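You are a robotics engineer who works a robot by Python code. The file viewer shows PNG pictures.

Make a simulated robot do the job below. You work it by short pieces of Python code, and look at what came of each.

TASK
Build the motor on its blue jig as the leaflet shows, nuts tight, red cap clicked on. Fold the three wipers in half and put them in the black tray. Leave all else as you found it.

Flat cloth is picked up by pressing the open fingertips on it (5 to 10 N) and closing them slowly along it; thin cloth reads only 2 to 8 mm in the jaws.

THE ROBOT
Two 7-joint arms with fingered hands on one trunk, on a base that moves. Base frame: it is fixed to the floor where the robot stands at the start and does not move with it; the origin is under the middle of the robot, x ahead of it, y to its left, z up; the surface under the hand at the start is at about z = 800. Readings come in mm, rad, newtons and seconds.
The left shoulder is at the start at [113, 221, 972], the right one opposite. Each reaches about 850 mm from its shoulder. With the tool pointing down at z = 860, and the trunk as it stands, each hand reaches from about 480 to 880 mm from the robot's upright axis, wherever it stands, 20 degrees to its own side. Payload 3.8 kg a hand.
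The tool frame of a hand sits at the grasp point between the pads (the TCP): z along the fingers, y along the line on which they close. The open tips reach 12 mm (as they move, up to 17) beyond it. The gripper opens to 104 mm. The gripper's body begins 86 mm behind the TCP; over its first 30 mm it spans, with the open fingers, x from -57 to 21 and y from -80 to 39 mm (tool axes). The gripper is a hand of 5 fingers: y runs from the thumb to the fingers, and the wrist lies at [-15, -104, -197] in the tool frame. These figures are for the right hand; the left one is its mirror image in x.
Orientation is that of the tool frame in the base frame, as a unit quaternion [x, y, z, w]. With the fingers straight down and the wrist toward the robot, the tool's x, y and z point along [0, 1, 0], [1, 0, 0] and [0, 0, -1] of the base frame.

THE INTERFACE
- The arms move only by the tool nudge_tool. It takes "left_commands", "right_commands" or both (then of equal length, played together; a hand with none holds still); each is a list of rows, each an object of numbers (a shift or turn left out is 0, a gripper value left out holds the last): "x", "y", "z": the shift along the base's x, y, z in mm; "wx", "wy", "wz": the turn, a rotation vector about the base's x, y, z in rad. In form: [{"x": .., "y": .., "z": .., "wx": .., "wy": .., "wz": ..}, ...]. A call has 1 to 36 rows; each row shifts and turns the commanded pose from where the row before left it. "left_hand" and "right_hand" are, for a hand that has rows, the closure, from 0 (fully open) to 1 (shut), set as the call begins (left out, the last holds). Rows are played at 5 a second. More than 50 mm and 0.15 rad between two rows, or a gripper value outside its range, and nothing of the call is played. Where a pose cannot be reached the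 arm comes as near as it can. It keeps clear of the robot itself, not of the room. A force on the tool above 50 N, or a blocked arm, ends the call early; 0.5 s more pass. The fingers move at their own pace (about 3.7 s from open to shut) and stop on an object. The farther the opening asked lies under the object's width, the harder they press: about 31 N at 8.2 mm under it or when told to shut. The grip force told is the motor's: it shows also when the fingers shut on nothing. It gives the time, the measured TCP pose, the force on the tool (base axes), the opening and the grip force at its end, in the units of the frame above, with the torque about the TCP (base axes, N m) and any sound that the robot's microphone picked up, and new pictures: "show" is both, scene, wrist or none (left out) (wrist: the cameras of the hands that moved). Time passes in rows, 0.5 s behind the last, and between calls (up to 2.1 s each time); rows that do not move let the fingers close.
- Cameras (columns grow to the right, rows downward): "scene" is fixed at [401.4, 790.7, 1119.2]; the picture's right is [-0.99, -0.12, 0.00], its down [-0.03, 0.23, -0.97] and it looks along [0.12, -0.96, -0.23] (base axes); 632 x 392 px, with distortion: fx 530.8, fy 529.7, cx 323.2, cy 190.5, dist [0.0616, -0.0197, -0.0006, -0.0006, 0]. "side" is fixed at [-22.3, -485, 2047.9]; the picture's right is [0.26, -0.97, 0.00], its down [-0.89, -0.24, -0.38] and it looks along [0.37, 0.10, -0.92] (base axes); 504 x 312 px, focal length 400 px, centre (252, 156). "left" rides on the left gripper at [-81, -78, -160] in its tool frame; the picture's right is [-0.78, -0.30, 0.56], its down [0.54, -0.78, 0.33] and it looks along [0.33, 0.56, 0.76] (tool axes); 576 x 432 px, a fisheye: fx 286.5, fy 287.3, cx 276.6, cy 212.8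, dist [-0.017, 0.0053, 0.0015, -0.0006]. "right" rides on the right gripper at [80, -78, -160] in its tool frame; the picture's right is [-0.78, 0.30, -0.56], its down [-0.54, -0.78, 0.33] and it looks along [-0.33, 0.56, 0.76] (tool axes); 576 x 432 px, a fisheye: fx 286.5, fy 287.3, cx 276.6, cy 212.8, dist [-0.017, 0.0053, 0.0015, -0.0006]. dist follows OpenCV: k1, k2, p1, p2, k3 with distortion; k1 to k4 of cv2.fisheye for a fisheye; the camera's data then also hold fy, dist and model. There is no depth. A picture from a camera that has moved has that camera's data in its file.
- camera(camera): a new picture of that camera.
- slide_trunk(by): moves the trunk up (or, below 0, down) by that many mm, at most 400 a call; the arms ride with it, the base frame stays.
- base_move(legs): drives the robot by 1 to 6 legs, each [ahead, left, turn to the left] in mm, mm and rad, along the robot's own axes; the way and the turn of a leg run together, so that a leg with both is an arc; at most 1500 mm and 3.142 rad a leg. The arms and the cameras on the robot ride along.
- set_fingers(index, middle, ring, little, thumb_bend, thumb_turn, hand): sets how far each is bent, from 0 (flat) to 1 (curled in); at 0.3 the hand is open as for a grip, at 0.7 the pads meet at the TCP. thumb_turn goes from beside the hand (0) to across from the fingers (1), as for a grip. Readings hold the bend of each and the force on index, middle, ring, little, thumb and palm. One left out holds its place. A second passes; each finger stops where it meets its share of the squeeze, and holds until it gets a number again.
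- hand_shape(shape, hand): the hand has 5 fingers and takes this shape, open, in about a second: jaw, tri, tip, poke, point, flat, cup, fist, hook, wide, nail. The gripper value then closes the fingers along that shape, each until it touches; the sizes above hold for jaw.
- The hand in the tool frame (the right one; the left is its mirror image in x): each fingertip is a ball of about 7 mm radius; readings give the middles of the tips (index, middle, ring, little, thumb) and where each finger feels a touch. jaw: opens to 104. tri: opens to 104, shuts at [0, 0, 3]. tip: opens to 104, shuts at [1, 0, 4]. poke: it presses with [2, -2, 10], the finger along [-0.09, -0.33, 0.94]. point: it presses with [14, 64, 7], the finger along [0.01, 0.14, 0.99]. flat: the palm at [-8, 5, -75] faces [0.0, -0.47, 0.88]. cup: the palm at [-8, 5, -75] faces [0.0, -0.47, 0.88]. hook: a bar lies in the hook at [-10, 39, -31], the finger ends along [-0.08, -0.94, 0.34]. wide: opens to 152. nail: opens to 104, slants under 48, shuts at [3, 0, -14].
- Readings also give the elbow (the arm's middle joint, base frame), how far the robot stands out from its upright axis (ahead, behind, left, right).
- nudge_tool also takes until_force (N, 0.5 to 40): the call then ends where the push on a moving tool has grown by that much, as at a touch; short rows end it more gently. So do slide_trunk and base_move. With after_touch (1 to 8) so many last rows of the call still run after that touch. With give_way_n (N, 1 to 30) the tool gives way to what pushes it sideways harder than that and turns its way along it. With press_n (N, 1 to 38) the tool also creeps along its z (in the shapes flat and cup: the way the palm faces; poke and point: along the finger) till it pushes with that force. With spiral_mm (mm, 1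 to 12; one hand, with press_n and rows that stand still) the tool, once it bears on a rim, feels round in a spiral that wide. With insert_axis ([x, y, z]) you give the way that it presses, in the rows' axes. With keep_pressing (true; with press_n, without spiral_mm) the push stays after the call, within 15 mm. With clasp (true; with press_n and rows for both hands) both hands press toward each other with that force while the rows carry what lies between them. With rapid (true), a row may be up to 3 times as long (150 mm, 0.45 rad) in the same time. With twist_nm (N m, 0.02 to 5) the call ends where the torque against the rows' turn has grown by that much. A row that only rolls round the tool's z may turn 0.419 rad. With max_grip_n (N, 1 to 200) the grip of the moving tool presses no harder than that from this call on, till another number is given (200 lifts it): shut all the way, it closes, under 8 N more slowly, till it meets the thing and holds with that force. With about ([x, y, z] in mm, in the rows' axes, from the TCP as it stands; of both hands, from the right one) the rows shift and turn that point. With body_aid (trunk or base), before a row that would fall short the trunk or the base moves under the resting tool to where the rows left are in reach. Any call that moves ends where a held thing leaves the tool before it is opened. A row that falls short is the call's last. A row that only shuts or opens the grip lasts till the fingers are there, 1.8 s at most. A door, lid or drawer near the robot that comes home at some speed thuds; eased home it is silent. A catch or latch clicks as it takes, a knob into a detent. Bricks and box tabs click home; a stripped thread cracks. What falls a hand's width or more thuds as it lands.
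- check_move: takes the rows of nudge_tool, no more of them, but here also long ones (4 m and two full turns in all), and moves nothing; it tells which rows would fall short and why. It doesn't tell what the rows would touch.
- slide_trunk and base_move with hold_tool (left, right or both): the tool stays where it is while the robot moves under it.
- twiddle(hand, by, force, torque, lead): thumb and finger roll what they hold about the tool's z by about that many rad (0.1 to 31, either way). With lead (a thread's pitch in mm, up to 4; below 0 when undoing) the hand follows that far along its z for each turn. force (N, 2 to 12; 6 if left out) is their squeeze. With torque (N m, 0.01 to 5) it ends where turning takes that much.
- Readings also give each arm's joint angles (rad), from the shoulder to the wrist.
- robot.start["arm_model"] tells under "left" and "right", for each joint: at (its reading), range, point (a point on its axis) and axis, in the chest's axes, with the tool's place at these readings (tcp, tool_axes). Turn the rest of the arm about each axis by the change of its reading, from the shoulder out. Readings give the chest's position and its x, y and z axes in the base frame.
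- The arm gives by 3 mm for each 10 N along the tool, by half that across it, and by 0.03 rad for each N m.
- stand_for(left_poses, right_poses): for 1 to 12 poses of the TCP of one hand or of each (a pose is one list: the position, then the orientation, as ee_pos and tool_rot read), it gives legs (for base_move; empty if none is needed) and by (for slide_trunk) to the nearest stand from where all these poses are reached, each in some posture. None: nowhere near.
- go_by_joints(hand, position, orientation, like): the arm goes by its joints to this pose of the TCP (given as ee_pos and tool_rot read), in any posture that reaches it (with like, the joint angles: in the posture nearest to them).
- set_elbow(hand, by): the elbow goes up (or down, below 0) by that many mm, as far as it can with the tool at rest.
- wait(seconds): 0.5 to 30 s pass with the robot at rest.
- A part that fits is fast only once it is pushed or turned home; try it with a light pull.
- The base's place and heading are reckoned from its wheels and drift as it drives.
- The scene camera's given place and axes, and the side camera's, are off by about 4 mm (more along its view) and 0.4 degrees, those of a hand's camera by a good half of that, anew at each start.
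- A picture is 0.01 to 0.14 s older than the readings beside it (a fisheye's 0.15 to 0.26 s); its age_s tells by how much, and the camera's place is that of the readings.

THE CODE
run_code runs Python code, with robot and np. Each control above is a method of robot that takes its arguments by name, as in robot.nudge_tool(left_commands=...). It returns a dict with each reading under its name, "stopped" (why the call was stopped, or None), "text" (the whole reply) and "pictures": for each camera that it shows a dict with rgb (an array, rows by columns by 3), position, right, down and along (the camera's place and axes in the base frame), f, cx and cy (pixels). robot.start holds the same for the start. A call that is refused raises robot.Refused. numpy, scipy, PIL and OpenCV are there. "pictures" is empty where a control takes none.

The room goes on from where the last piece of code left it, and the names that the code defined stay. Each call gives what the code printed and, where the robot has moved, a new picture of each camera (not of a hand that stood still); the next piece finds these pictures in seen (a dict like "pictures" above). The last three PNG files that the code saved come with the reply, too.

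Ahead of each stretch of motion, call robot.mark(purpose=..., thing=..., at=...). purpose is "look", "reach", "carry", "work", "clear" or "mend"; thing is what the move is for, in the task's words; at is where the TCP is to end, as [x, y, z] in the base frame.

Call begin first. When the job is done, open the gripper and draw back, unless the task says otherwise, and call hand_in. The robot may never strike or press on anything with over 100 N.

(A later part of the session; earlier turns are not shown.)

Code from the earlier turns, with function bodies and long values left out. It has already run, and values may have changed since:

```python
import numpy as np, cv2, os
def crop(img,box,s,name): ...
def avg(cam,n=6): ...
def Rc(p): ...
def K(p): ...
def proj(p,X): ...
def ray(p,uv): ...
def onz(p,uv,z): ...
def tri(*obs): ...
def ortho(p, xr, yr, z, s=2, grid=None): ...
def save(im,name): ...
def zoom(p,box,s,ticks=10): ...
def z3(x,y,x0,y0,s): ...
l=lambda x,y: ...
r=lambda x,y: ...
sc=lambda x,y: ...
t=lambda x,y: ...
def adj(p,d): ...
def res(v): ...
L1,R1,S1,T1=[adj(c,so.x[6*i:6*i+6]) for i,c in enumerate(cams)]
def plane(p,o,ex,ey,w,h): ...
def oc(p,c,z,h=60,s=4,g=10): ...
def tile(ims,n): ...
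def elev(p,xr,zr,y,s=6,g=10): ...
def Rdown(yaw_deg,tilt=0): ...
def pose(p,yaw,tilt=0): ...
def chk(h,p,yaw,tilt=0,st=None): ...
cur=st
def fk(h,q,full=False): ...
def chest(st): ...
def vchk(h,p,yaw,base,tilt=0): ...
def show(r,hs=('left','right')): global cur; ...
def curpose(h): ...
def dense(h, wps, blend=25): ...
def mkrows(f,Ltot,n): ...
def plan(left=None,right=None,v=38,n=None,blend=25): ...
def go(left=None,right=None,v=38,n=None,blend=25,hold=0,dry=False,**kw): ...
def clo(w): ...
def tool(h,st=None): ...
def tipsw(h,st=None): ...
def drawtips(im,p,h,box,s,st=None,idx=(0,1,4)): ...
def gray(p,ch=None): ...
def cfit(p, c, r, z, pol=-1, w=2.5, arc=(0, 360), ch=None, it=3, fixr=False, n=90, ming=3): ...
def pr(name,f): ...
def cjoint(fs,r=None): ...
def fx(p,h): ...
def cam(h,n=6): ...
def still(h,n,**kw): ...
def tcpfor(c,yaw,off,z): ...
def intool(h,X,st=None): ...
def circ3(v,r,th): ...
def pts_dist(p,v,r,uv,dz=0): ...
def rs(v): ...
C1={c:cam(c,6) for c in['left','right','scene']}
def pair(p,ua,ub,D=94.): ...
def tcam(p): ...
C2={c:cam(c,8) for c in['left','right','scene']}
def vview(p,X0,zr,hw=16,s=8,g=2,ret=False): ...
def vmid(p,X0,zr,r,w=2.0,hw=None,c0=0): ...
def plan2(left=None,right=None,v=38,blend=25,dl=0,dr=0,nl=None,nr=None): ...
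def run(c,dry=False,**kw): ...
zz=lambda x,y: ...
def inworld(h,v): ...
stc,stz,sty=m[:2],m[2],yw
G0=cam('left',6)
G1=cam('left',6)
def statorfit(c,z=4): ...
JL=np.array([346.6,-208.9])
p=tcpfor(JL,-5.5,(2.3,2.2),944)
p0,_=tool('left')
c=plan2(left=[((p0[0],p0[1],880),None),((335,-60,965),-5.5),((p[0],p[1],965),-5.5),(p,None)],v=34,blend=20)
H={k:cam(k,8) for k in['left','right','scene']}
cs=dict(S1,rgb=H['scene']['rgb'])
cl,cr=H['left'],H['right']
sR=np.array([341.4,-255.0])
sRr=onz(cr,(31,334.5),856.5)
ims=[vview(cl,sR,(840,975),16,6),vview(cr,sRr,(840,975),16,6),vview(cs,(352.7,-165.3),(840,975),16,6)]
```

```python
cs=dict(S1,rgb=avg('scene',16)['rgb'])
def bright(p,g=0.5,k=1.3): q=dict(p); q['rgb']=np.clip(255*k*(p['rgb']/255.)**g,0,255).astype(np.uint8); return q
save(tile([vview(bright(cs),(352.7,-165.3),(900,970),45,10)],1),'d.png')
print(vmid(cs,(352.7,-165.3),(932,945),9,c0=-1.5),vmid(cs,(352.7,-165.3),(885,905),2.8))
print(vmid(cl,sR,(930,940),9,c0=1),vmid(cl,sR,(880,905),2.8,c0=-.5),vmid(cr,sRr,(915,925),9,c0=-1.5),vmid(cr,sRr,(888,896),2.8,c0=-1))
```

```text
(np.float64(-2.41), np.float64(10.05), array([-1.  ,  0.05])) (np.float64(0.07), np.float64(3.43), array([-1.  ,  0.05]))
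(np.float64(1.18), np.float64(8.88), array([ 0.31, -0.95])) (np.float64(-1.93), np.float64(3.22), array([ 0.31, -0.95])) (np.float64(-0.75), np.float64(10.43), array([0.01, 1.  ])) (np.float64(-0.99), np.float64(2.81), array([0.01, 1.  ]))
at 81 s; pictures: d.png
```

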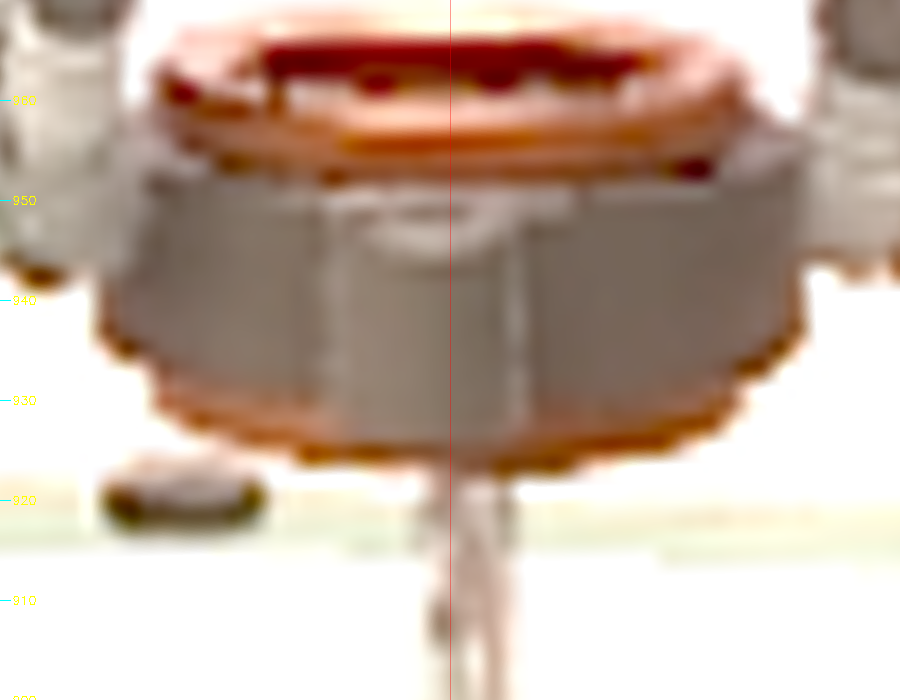

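```python
robot.mark(purpose='carry',thing='stator of the motor',at=[343.1,-209.9,868])
rows=[dict(x=-1.0,y=0.45,z=-1.5),dict(x=-0.9,y=0.45,z=-1.5),dict(z=-2),dict(z=-3),dict(z=-3),dict(z=-4)]+[dict(z=-5)]*12+[dict(z=-3)]*2
show(robot.nudge_tool(left_commands=rows,until_force=5),['left'])
```

```text
t 85.8 stopped: stopped in row 19 (left hand): the force on the tool changed by as much as was asked; the commanded pose now lies on the row's line, as far along as the tool got
left [ 342.5 -210.4  872.4] yaw -5.5 z [-0.002 -0.007 -1.   ] F [0.1, 0.5, -3.7] M [-0.01, 0.02, -0.01] w 67.8 g 21.7 [13.8, 6.2, 0.0, 0.0, 19.1, 0.1]
  | left_touch: [[-3.8, 38.8, 3.9], [10.9, 38.6, 3.7], -, -, [-0.2, -35.0, 2.7]]
  | left joints allow a turn about the tool's z of: [2.618, -1.047]
  | stopped in row 19 (left hand): the force on the tool changed by as much as was asked; the commanded pose now lies on the row's line, as far along as the tool got
at 86 s; pictures: scene, left, side
```

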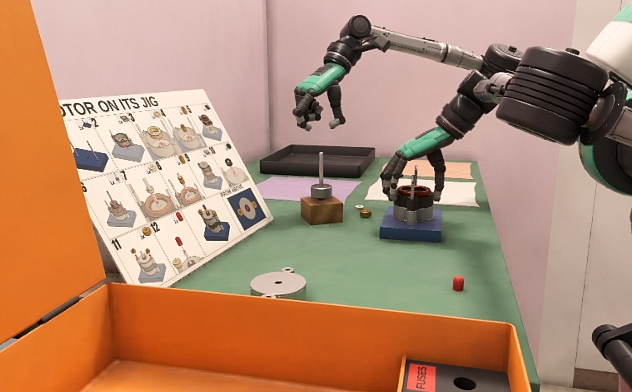

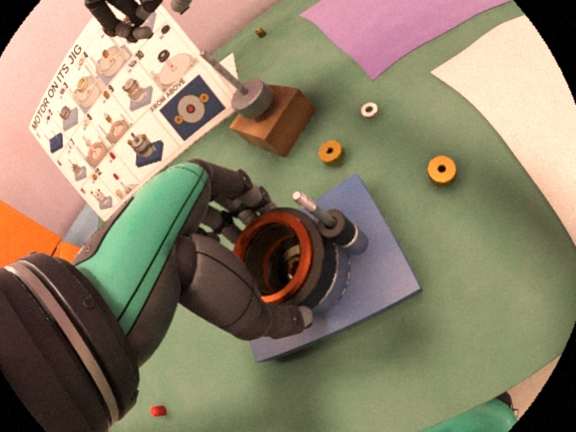

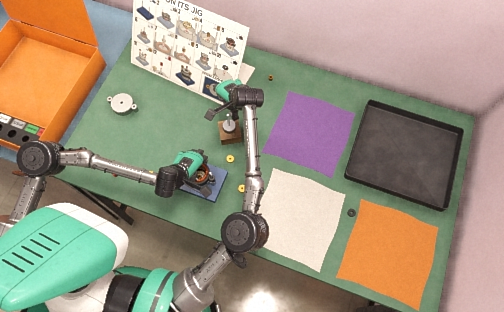

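```python
H={k:cam(k,8) for k in['left','right','scene']}
save(tile([zoom(bright(H['left'],.7,1.1),(250,185,380,330),5),zoom(bright(H['scene'],.7,1.1),(380,160,450,235),10)],2),'a.png')
```

```text
at 86 s; pictures: a.png
```

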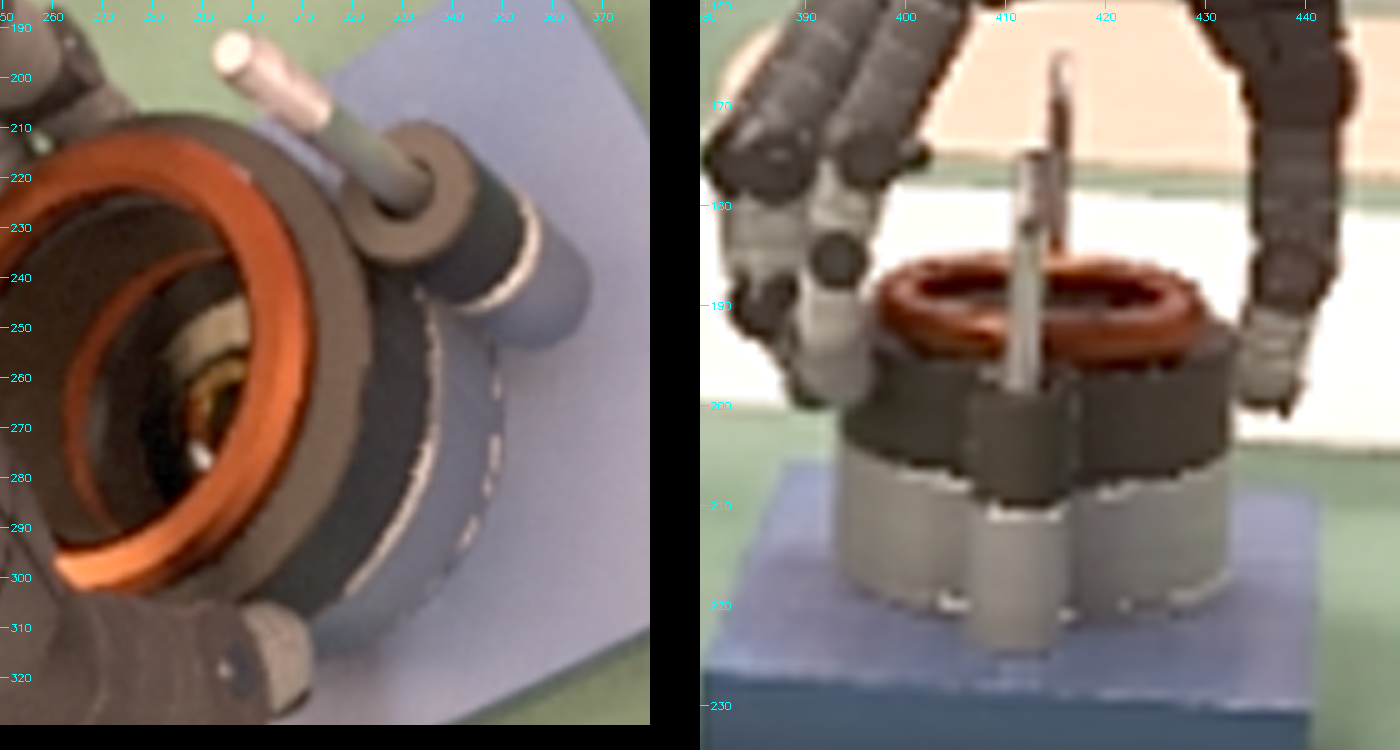

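```python
cr=H['right']
rt=tri((C1['right'],(162,4)),(C2['right'],(313.5,66.5)),(cr,(244,276))); print(rt)
save(zoom(cr,(180,255,260,320),10),'a.png')
robot.mark(purpose='reach',thing='rotor of the motor',at=[535,-264,930])
show(robot.hand_shape(shape='tip',hand='right'),['right'])
pl=tcpfor((541,137),-5.2,(2.5,0.8),878)
p0,_=tool('left')
robot.mark(purpose='reach',thing='rotor and upper bell of the motor',at=[535,-264,955])
c=plan2(left=[((p0[0],p0[1],955),None),((430,-30,955),-5.2),((pl[0],pl[1],905),-5.2),(pl,None)],dl=3,right=[((535,-264,955),45)],dr=6,nr=8,v=38)
run(c,left_hand=clo(94),right_hand=clo(22))
print(cur['right_fingertips'])
I={k:cam(k,8) for k in['left','right','scene']}
save(tile([zoom(I['right'],(190,200,330,330),5),oc(I['left'],(541,137),829,62,5.5)],2),'b.png')
```

```text
(array([ 532.8, -266.7,  944. ]), [[1.2, -0.7], [1.3, 0.7], [-2.3, -0.5]])
t 86.7 stopped: None
right [ 535.2 -264.3  984.4] yaw 44.7 z [-0.001 -0.002 -1.   ] F [-0.2, 0.3, -0.1] M [-0.03, -0.03, -0.03] w 101.4 g 0.1 [0.1, 0.0, 0.0, 0.0, 0.1, 0.0]
  | left_touch: [[-4.9, 39.5, 4.6], [9.7, 39.9, 4.3], -, -, [-0.2, -34.8, 2.8]]
t 93.3 stopped: None
left [540.2 135.  878.2] yaw -5.1 z [ 0.003 -0.    -1.   ] F [-0.1, 0.2, 0.4] M [-0.03, 0.02, 0.0] w 95.0 g 0.1 [0.0, 0.1, 0.1, 0.0, 0.0, 0.1]
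right [ 535.3 -263.9  955.1] yaw 44.7 z [-0.001 -0.002 -1.   ] F [-0.2, 0.2, -0.1] M [-0.01, -0.04, -0.02] w 21.8 g 0.0 [0.0, 0.0, 0.0, 0.0, 0.1, 0.0]
  | left joints allow a turn about the tool's z of: [1.396, -1.745]
  | right joints allow a turn about the tool's z of: [1.222, -0.175]
[[0.7, 17.6, 3.9], [-9.4, -3.5, -46.8], [-25.4, -7.4, -54.4], [-36.3, -7.7, -62.7], [-0.2, -18.8, 2.8]]
at 93 s; pictures: scene, right, left, side, a.png, b.png
```

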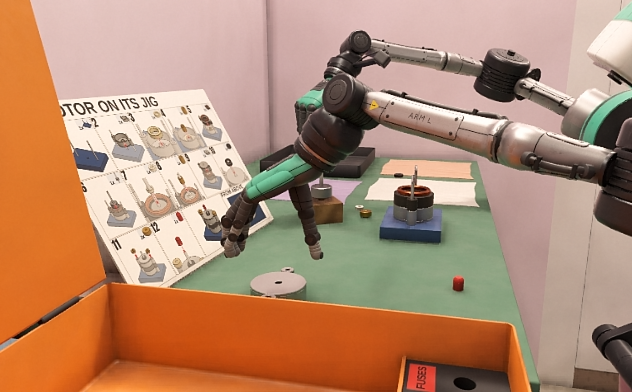

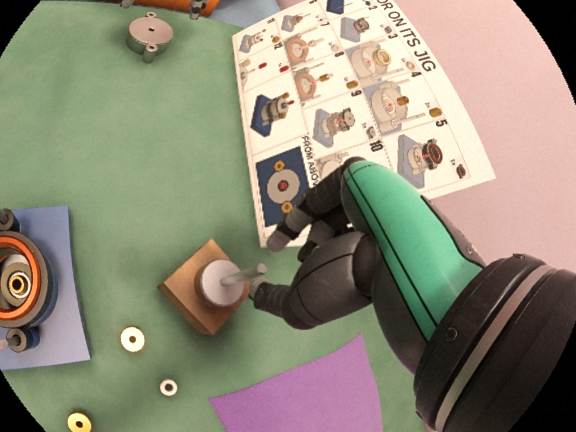

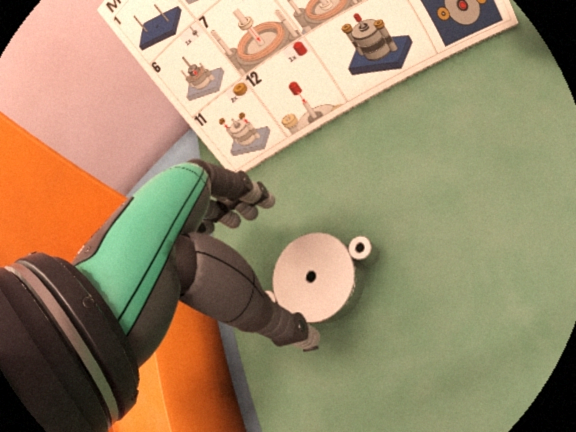

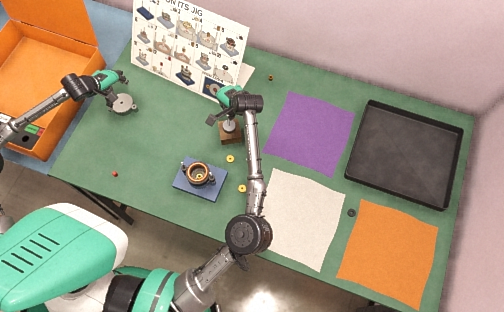

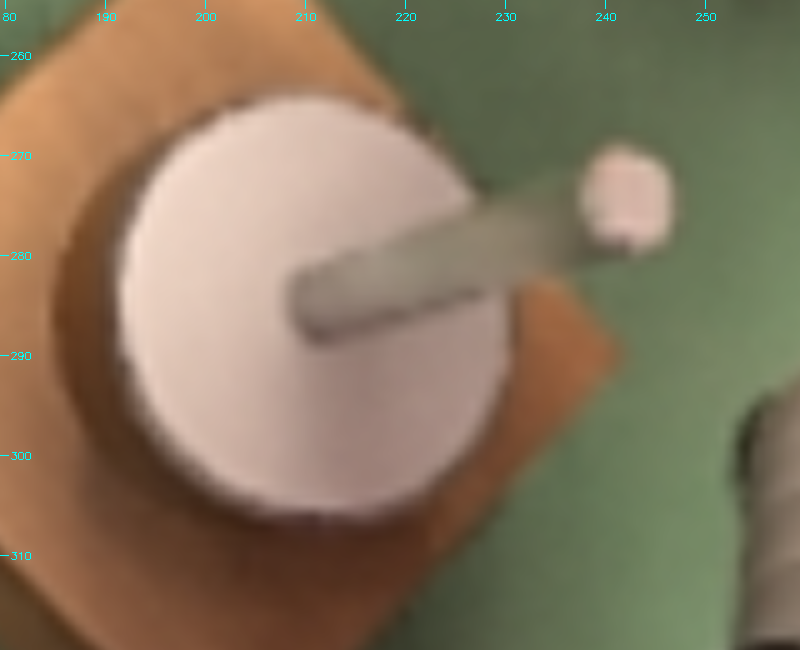

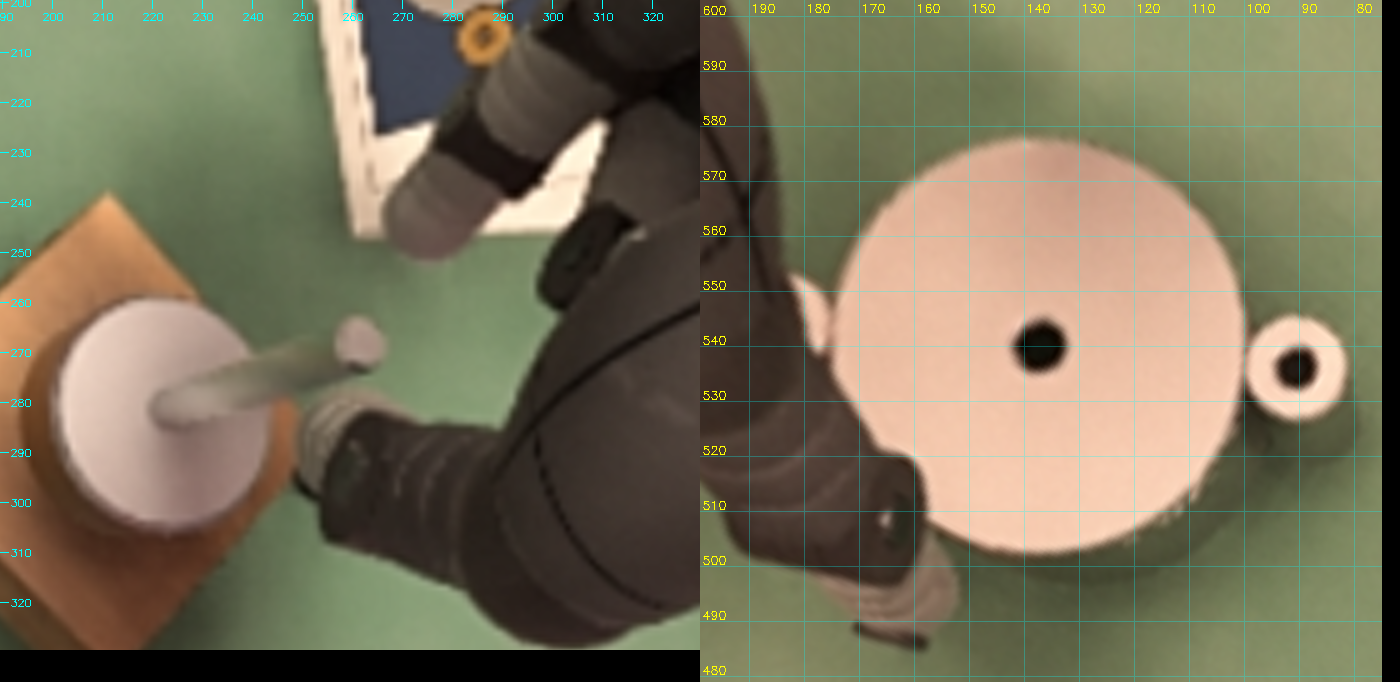

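```python
cr=I['right']; cl=I['left']
print(tri((H['right'],(242.2,274.4)),(cr,(261.6,268.0))))
for z in(941,943,945): print(onz(cr,(261.6,268.0),z).round(1),onz(H['right'],(242.2,274.4),z).round(1))
pr('rotor body',cfit(cr,(535,-265),21,875,-1,3,ch=(0,0,1),arc=(30,330)))
h1=pr('hole',cfit(cl,(540,137),4.8,829,1,2)); e1=pr('ear',cfit(cl,(536,90.5),3.9,829,1,2)); pr('top',cfit(cl,(540,137),37.5,829,-1,2,arc=(190,420)))
print(pair(cl,h1['px'],e1['px'],47))
```

```text
(array([ 532.4, -265.9,  946.1]), [[-0.0, -0.1], [0.0, 0.1]])
[ 535.6 -265.9  941. ] [ 535.2 -266.   941. ]
[ 534.4 -265.9  943. ] [ 534.1 -266.   943. ]
[ 533.1 -265.9  945. ] [ 533. -266.  945.]
rotor body (array([ 533.94, -266.73,  875.  ]), 'r 20.91 rms 0.17 n 85')
hole (array([539.98, 137.11, 829.  ]), 'r 4.62 rms 0.13 n 90')
ear (array([536.  ,  90.49, 829.  ]), 'r 3.73 rms 0.14 n 90')
top (array([540.12, 137.38, 829.  ]), 'r 37.61 rms 0.17 n 82')
(array([540.36, 137.48, 828.06]), array([536.36,  90.65, 828.06]), array([538.36, 114.06, 828.06]), -4.88)
at 93 s; pictures: none, as the robot has not moved
```

```python
pr_=tcpfor((533.5,-266),45,(0.5,-0.6),926); pl=tcpfor((540.2,137.3),-4.9,(2.5,0.8),824.5)
robot.mark(purpose='reach',thing='rotor and upper bell of the motor',at=pr_.tolist())
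go(left=[(pl,-4.9)],right=[((pr_[0],pr_[1],946),45),(pr_,45)],v=16,blend=5)
J0={k:cam(k,6) for k in['left','right']}
show(robot.nudge_tool(left_commands=[{'x':0}]*6,right_commands=[{'x':0}]*6,left_hand=clo(61),right_hand=1,max_grip_n=13))
print(cur['left_fingertips'],cur['right_fingertips'])
J1={k:cam(k,6) for k in['left','right']}
save(tile([zoom(J0['right'],(200,200,330,330),5),zoom(J1['right'],(200,200,330,330),5)],2),'b.png')
```

```text
t 94.7 stopped: None
left [539.1 134.7 824.2] yaw -5.1 z [ 0.003 -0.    -1.   ] F [-0.3, 0.0, -0.1] M [0.0, -0.04, 0.02] w 95.0 g 0.1 [0.0, 0.1, 0.0, 0.1, 0.1, 0.0]
right [ 534.2 -266.   925.6] yaw 45.2 z [-0.003 -0.003 -1.   ] F [-0.2, 0.1, 0.0] M [-0.01, -0.04, -0.02] w 21.8 g 0.1 [0.1, 0.0, 0.0, 0.1, 0.1, 0.0]
  | left joints allow a turn about the tool's z of: [1.396, -1.745]
  | right joints allow a turn about the tool's z of: [1.396, -0.349]
t 96.8 stopped: stopped in row 6 (right hand): the held thing left the tool; the commanded pose is now the measured one
left [538.9 134.9 824.7] yaw -5.1 z [ 0.003 -0.    -1.   ] F [-0.3, -0.3, 0.2] M [0.02, -0.06, 0.02] w 69.1 g 12.9 [6.9, 4.7, 0.1, 0.1, 11.3, 0.1]
right [ 533.7 -265.9  926.1] yaw 45.2 z [-0.003 -0.003 -1.   ] F [-1.1, 0.2, -0.1] M [-0.01, -0.01, 0.01] w 0.2 g 7.0 [1.0, 0.0, 0.0, 0.0, 0.0, 0.0]
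  | left_mean force: [-0.31, 0.05, 0.21]
  | left_touch: [[-5.0, 38.2, 3.7], [10.6, 36.8, 4.8], -, -, [-0.5, -37.4, 3.4]]
  | right_mean force: [-0.21, 0.15, 0.16]
  | right_touch: [[-3.6, 9.1, -11.2], -, -, -, -]
  | left joints allow a turn about the tool's z of: [1.396, -1.745]
  | right joints allow a turn about the tool's z of: [1.396, -0.349]
  | stopped in row 6 (right hand): the held thing left the tool; the commanded pose is now the measured one
[[-6.4, 41.5, 4.4], [11.1, 41.3, 4.0], [27.0, 35.6, 0.9], [43.0, 37.1, -12.9], [-0.5, -41.8, 2.9]] [[3.2, -1.0, 2.1], [-8.5, -4.9, -52.1], [-24.9, -7.3, -59.9], [-35.1, -7.2, -66.2], [-6.8, -3.5, -0.7]]
at 97 s; pictures: scene, right, left, side, b.png
```

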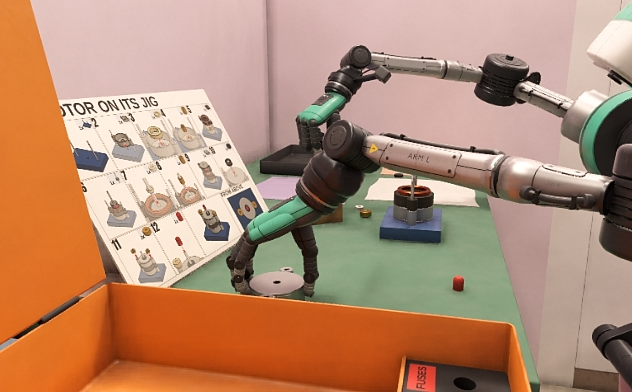

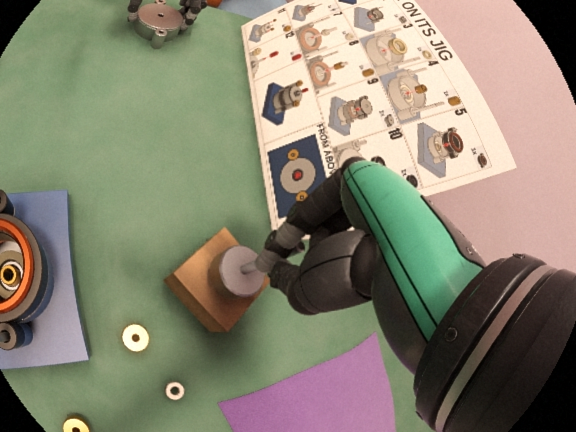

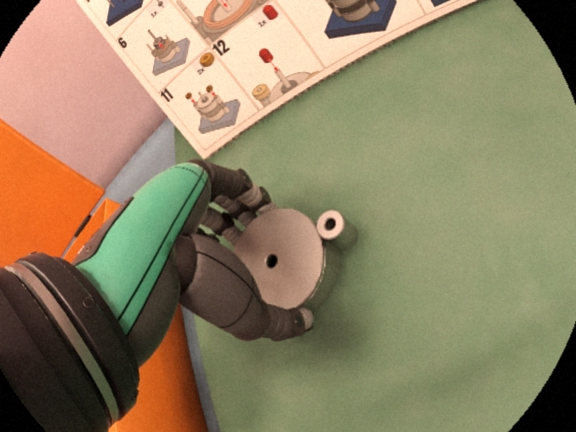

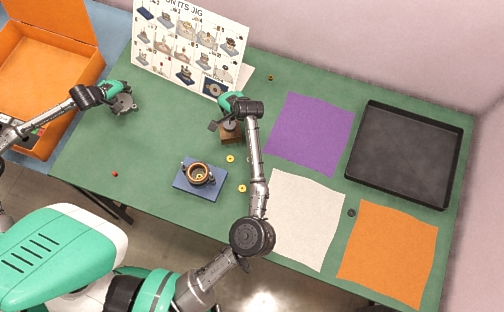

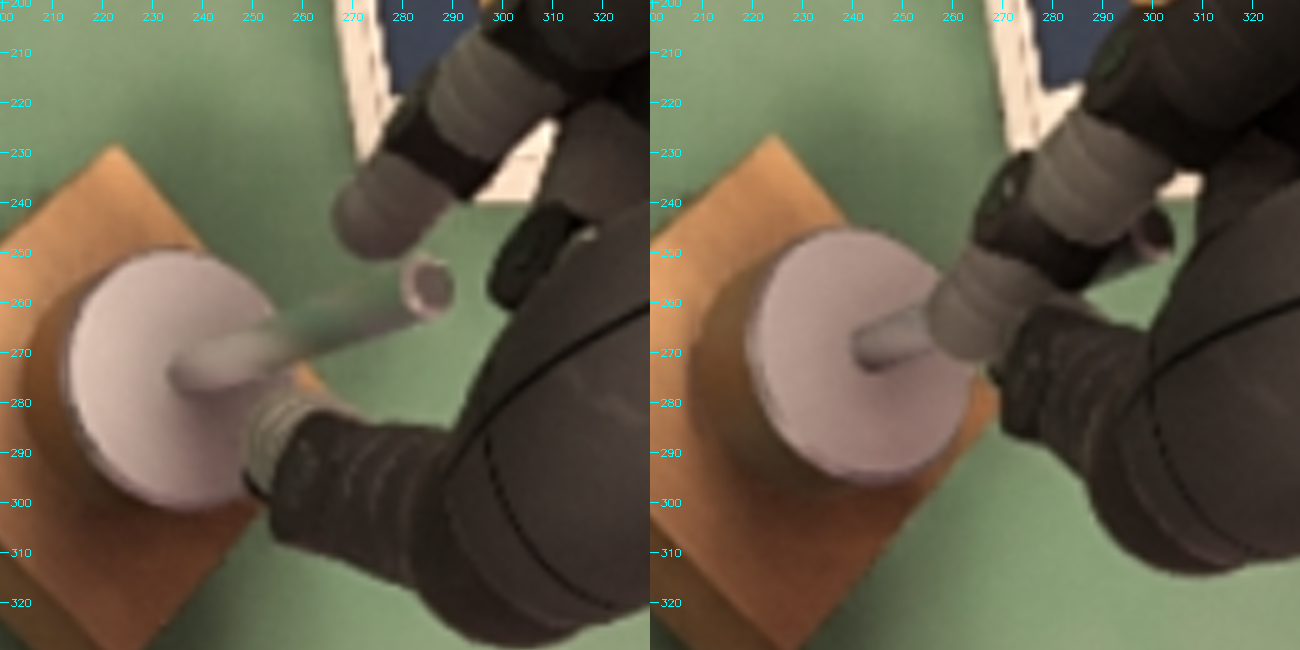

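```python
robot.mark(purpose='mend',thing='rotor of the motor',at=[533,-265,944])
p0,R0=tool('right'); pl0,_=tool('left')
c=plan2(left=[((pl0[0],pl0[1],870),None),((360,0,915),-29)],right=[(p0+R0@[3,0,0],None),(p0+R0@[3,0,-4],None),(p0+R0@[0,0,-20],None)],v=34,nr=10,blend=15)
c['right_commands']=[dict(x=float(v[0]),y=float(v[1]),z=float(v[2])) for v in [R0@np.array(d) for d in[(1.5,0,0),(1.5,0,0),(0,0,0),(0,0,-1),(0,0,-3),(0,0,-4),(-1,0,-4),(-1,0,-4),(-1,0,-3)]]]
c['right_commands']+=[{'x':0}]*(len(c['left_commands'])-9)
run(c,right_hand=clo(58))
show(robot.hand_shape(shape='jaw',hand='right'),['right'])
K0={k:cam(k,6) for k in['left','right','scene']}
save(tile([zoom(K0['right'],(190,200,330,330),5),zoom(K0['scene'],(285,120,365,230),6)],2),'b.png')
```

```text
t 99.8 stopped: None
left [3.599e+02 4.000e-01 9.152e+02] yaw -28.7 z [ 0.005 -0.004 -1.   ] F [-0.3, 0.3, -0.8] M [-0.03, -0.03, 0.0] w 69.1 g 12.7 [6.9, 4.6, 0.0, 0.0, 11.5, 0.1]
right [ 533.7 -266.1  944.6] yaw 45.2 z [-0.003 -0.003 -1.   ] F [-0.2, 0.1, -0.3] M [0.0, -0.05, -0.02] w 57.0 g 0.1 [0.0, 0.2, 0.1, 0.1, 0.0, 0.0]
  | left_touch: [[-5.5, 37.3, 3.1], [9.6, 37.2, 4.3], -, -, [-0.3, -37.3, 3.5]]
  | left joints allow a turn about the tool's z of: [3.142, -2.793]
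  | right joints allow a turn about the tool's z of: [1.396, -0.349]
t 100.7 stopped: None
right [ 533.7 -266.2  944.6] yaw 45.2 z [-0.003 -0.001 -1.   ] F [-0.1, 0.1, -0.4] M [0.02, -0.05, -0.02] w 98.0 g 0.1 [0.0, 0.0, 0.1, 0.1, 0.0, 0.0]
  | left_touch: [[-5.1, 36.9, 4.5], [9.7, 36.2, 4.2], -, -, [0.2, -37.5, 3.8]]
at 101 s; pictures: scene, right, left, side, b.png
```

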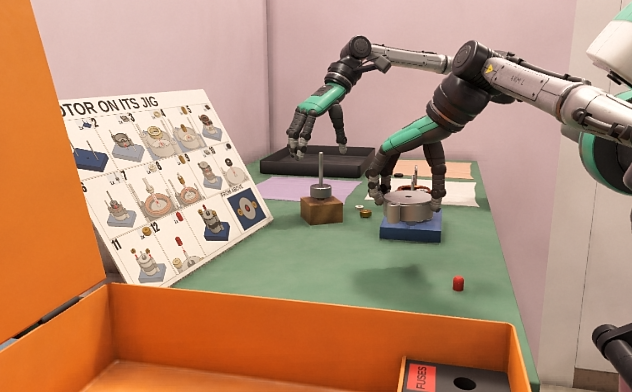

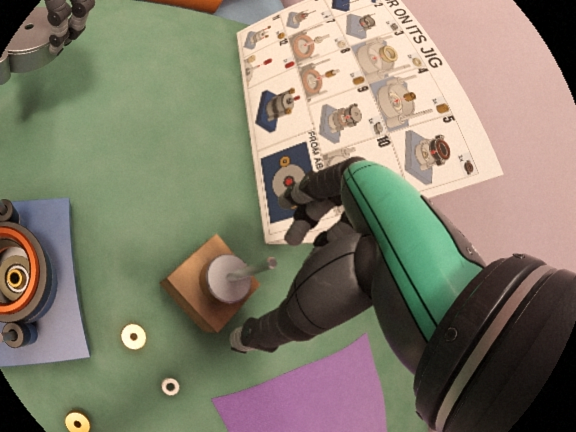

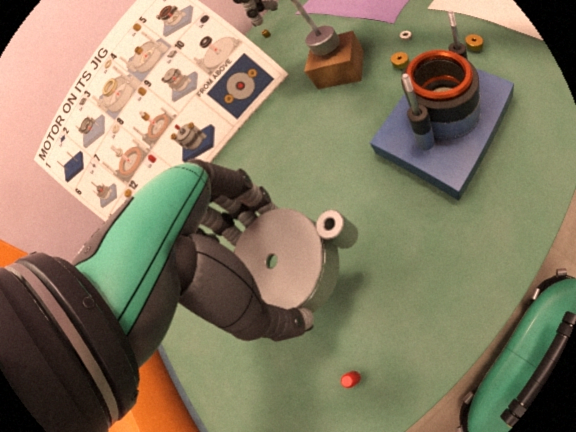

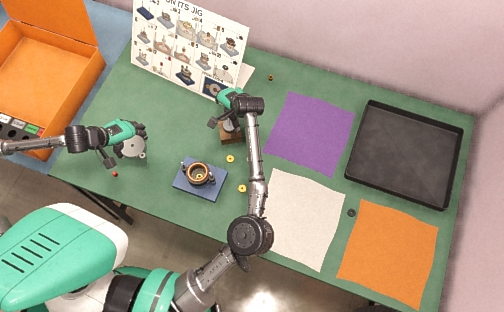

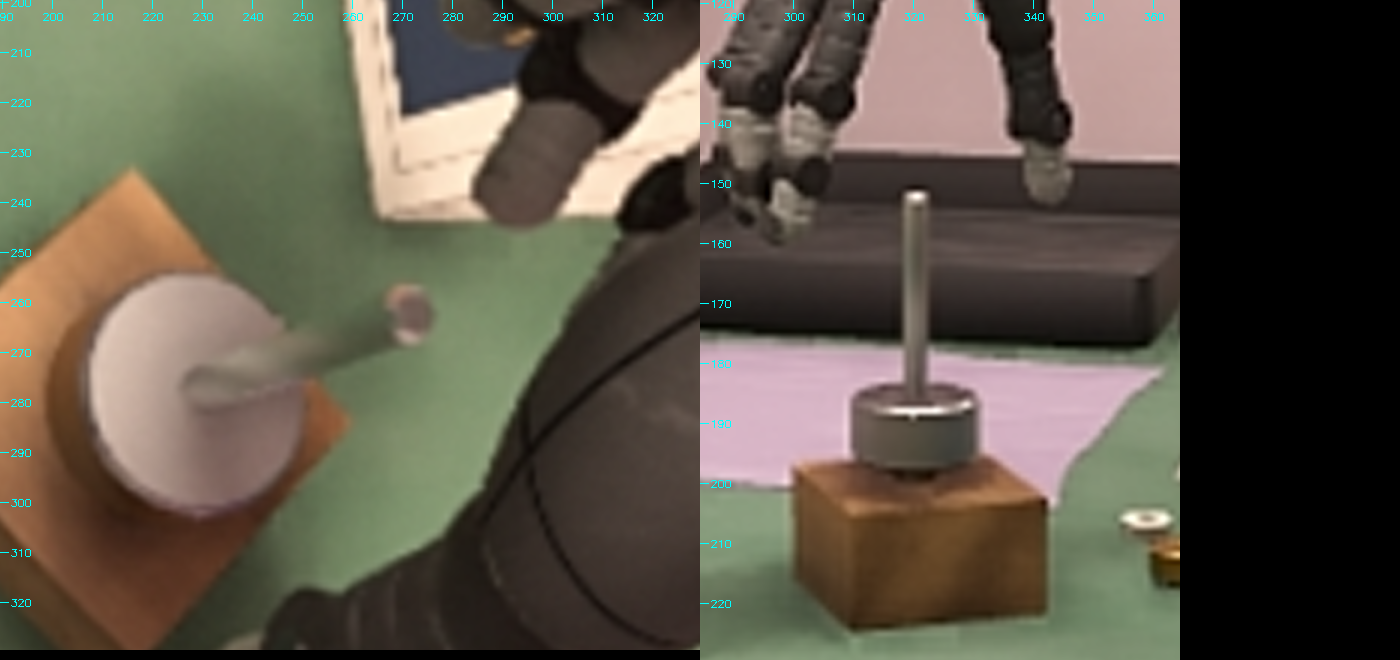

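```python
print(cur['right_fingertips'])
cr=K0['right']; f=pr('rotor body',cfit(cr,(534,-266.5),21,875.5,-1,3,ch=(0,0,1),arc=(30,330))); print(onz(cr,(271.3,262.4),944.5))
p=tcpfor(f['c'],45,(-2.5,1),874)
robot.mark(purpose='reach',thing='rotor of the motor',at=p.tolist())
go(right=[((p[0],p[1],920),45),(p,45)],v=14,right_hand=clo(60),until_force=5)
print(cur['right_fingertips'])
```

```text
[[5.0, 59.3, 3.6], [-10.2, 53.9, 5.5], [-28.1, 53.6, 1.8], [-44.2, 48.0, -15.0], [0.1, -58.8, 2.0]]
rotor body (array([ 534.8 , -267.28,  875.5 ]), 'r 20.92 rms 0.14 n 73')
[ 534.22156777 -266.71663527  944.5       ]
t 104.1 stopped: None
right [ 532.6 -266.1  874.5] yaw 45.2 z [-0.003 -0.003 -1.   ] F [-0.2, 0.2, 0.0] M [-0.03, -0.04, -0.02] w 59.8 g 0.1 [0.0, 0.1, 0.0, 0.0, 0.0, 0.0]
  | left_touch: [[-4.3, 36.8, 3.7], [10.9, 37.5, 3.6], -, -, [1.2, -37.1, 3.0]]
  | right joints allow a turn about the tool's z of: [1.571, -0.524]
[[6.7, 36.7, 4.1], [-11.1, 37.2, 3.8], [-26.7, 37.9, 0.0], [-42.4, 40.6, -12.1], [0.2, -37.8, 2.7]]
at 104 s; pictures: scene, right, side
```

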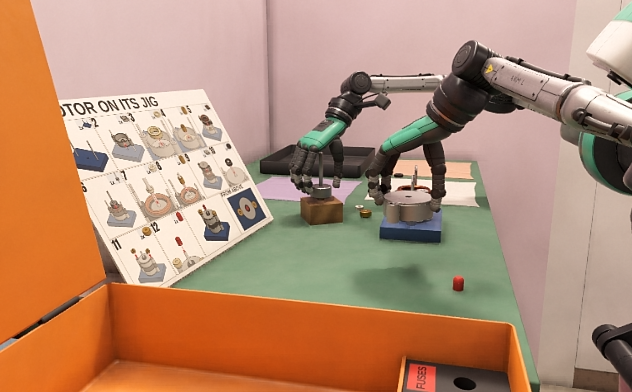

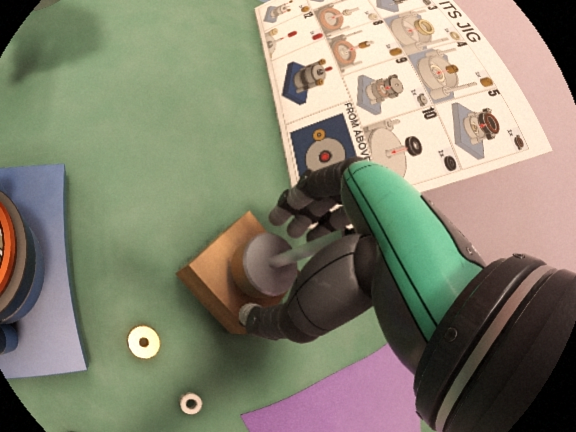

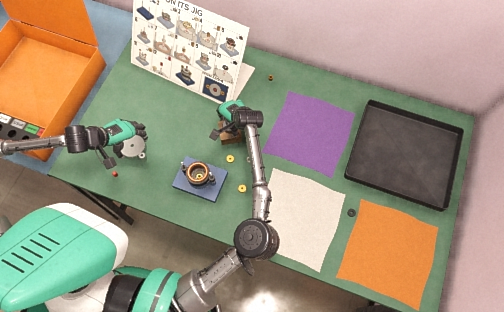

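```python
M0=cam('right',6); f=pr('body',cfit(tcam(M0),(1,-2.5),21,1,-1,3,ch=(0,0,1),arc=(30,270)))
still('right',6,right_hand=clo(29),max_grip_n=14); print(cur['right_fingertips'])
M1=cam('right',6); f=pr('body',cfit(tcam(M1),(1,-2.5),21,1,-1,3,ch=(0,0,1),arc=(30,270)))
robot.mark(purpose='carry',thing='rotor of the motor',at=[532.6,-266,930])
show(robot.nudge_tool(right_commands=[{'z':z} for z in(3,6,9,12,14,12)]),['right'])
M2={k:cam(k,8) for k in['left','right','scene']}
f=pr('body',cfit(tcam(M2['right']),(1,-2.5),21,1,-1,3,ch=(0,0,1),arc=(30,270)))
cs=dict(S1,rgb=M2['scene']['rgb'])
save(tile([zoom(M2['right'],(215,210,350,320),5),elev(cs,(493,573),(830,1010),-258,4.5),zoom(M2['left'],(270,0,370,90),6)],3),'b.png')
```

```text
body (array([-2.01, -0.78,  1.  ]), 'r 20.88 rms 0.21 n 48')
t 106.1 stopped: None
right [ 532.4 -265.8  874.4] yaw 45.2 z [-0.003 -0.003 -1.   ] F [0.6, 0.6, 0.4] M [-0.01, -0.04, -0.01] w 35.3 g 13.6 [7.7, 4.5, 0.0, 0.0, 11.5, 0.0]
  | left_mean force: [-0.18, 0.1, -0.73]
  | left_touch: [[-5.4, 36.9, 4.3], [11.5, 36.5, 4.1], -, -, [0.6, -36.7, 3.5]]
  | right_mean force: [0.18, 0.45, 0.23]
  | right_touch: [[5.5, 21.0, 3.9], [-8.5, 21.1, 4.2], -, -, [-1.0, -18.9, 3.3]]
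  | right joints allow a turn about the tool's z of: [1.571, -0.524]
[[6.0, 24.9, 4.1], [-11.7, 24.8, 4.4], [-27.4, 19.8, -0.2], [-43.0, 22.0, -11.9], [0.6, -24.4, 2.8]]
body (array([-0.21, -1.48,  1.  ]), 'r 20.24 rms 0.19 n 68')
t 107.7 stopped: None
right [ 532.2 -266.6  930.6] yaw 45.2 z [-0.003 -0.001 -1.   ] F [-0.4, 0.2, -3.2] M [-0.01, -0.05, -0.03] w 34.8 g 14.5 [7.0, 4.1, 0.0, 0.0, 11.0, 0.0]
  | left_touch: [[-5.3, 36.6, 4.2], [10.6, 37.1, 4.6], -, -, [0.3, -37.0, 2.9]]
  | right_touch: [[4.5, 21.2, 4.1], [-8.6, 21.5, 4.1], -, -, [-0.7, -19.6, 3.1]]
  | right joints allow a turn about the tool's z of: [1.396, -0.349]
body (array([-0.24, -1.66,  1.  ]), 'r 20.06 rms 0.19 n 65')
at 108 s; pictures: scene, right, side
```

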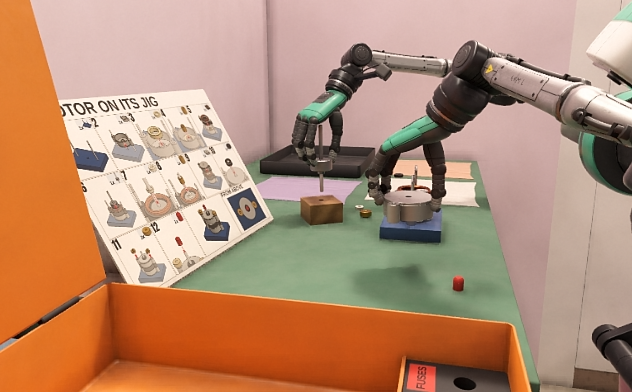

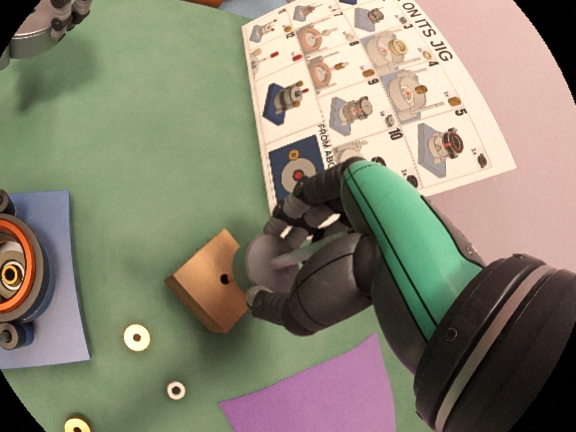

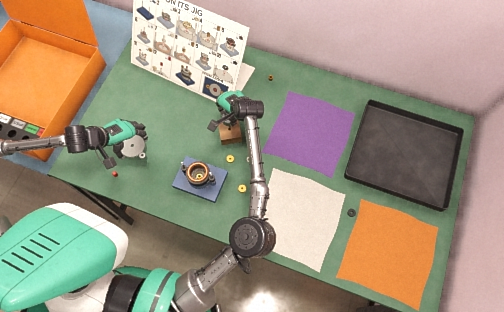

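```python
cl=M2['left']
XL=tri((cl,(321,30)),(cs,(321.7,191)))[0]
ims=[vview(cs,(532.5,-259),(840,1010),30,5),vview(cl,(531,-256.5),(840,1010),30,5),zoom(M2['right'],(215,210,350,320),5)]
save(tile(ims,3)[:, :1400],'b.png')
save(zoom(M2['right'],(215,210,350,320),6),'c.png')
```

```text
at 108 s; pictures: b.png, c.png
```

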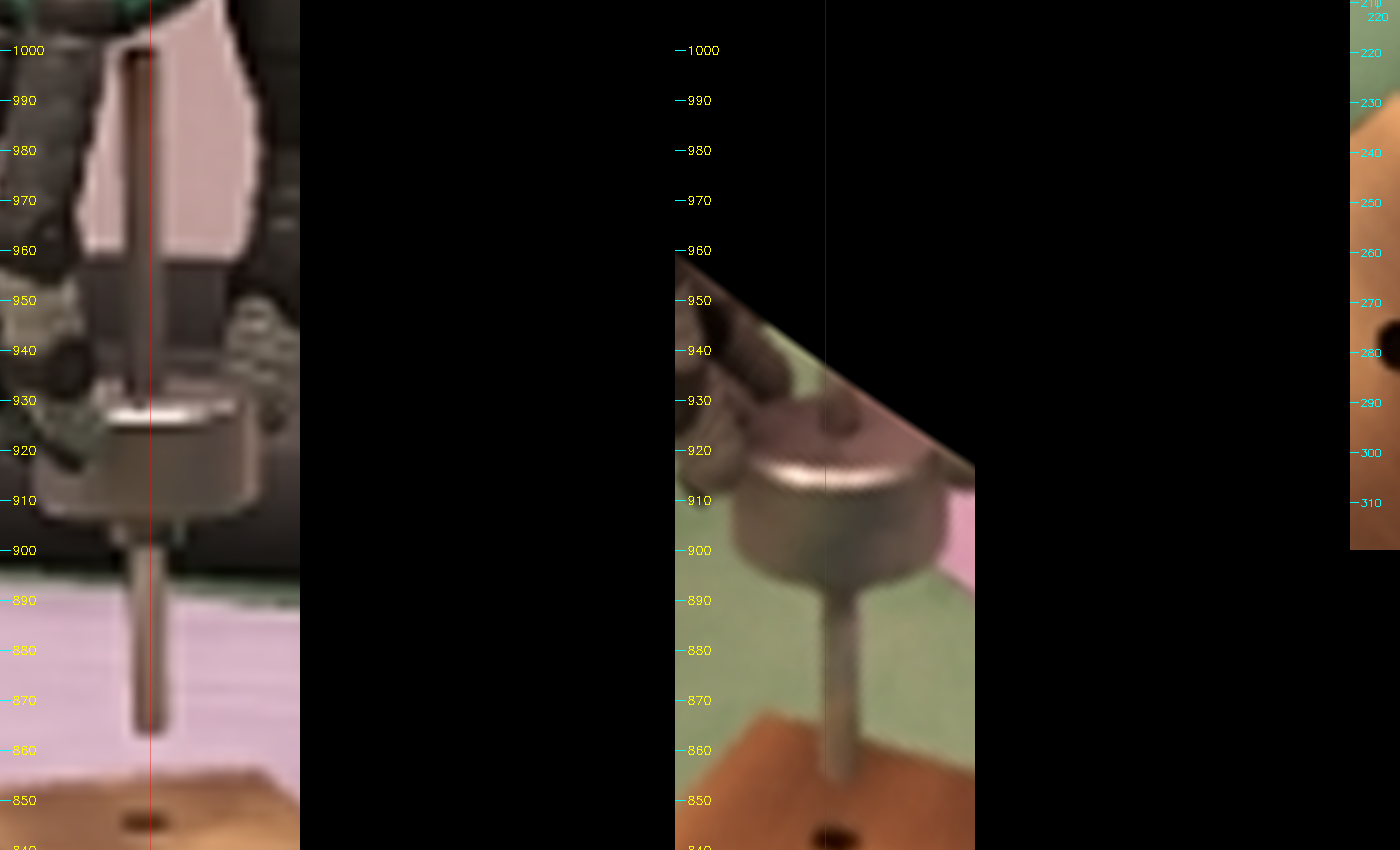

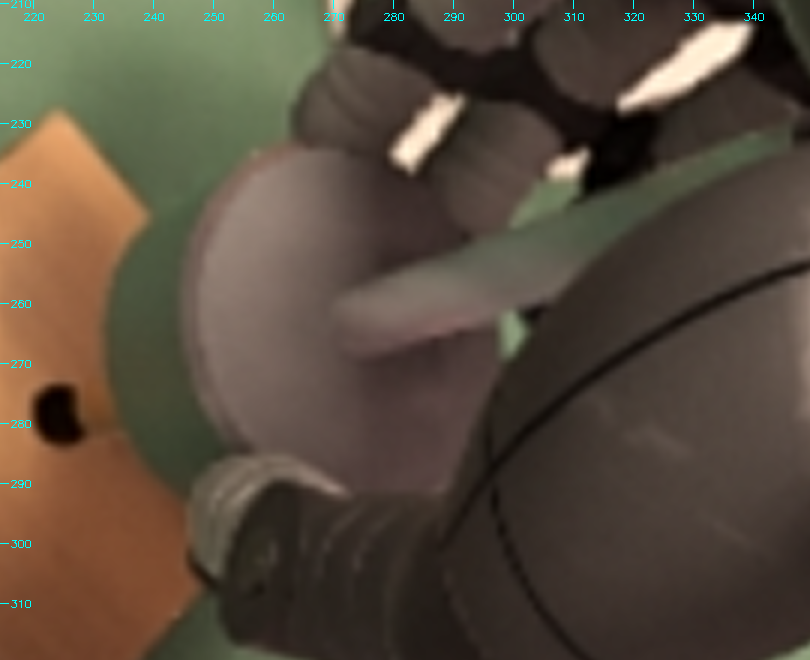

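```python
JR=np.array([347.9,-218.3])
p=tcpfor(JR,45,(-1.0,-0.8),960)
robot.mark(purpose='carry',thing='rotor of the motor',at=p.tolist())
go(right=[((490,-255,968),45),((p[0],p[1],968),45),(p,45)],v=30,blend=12)
N0={k:cam(k,8) for k in['left','right','scene']}
cs=dict(S1,rgb=N0['scene']['rgb']); cr,cl=N0['right'],N0['left']
save(tile([zoom(bright(cr,.7,1.1),(175,220,315,330),6),zoom(cl,(390,0,500,130),5.5)],2),'a.png')
save(tile([vview(cs,(348.4,-211.5),(860,1040),30,5),vview(cl,(346.5,-209),(860,1040),30,5),vview(cr,JR,(840,1020),30,5)],3),'b.png')
```

```text
t 110.3 stopped: None
right [ 347.8 -217.   960.1] yaw 44.7 z [-0.001  0.003 -1.   ] F [-0.4, 0.2, -2.8] M [-0.03, -0.06, -0.03] w 34.1 g 14.1 [7.0, 5.1, 0.0, 0.0, 11.2, 0.0]
  | left_touch: [[-4.7, 37.5, 4.0], [10.1, 37.2, 3.6], -, -, [-0.3, -37.0, 3.2]]
  | right_touch: [[4.7, 21.1, 3.7], [-8.9, 20.2, 5.5], -, -, [-0.4, -20.2, 3.2]]
  | right joints allow a turn about the tool's z of: [1.92, -1.92]
at 110 s; pictures: scene, right, side, a.png, b.png
```

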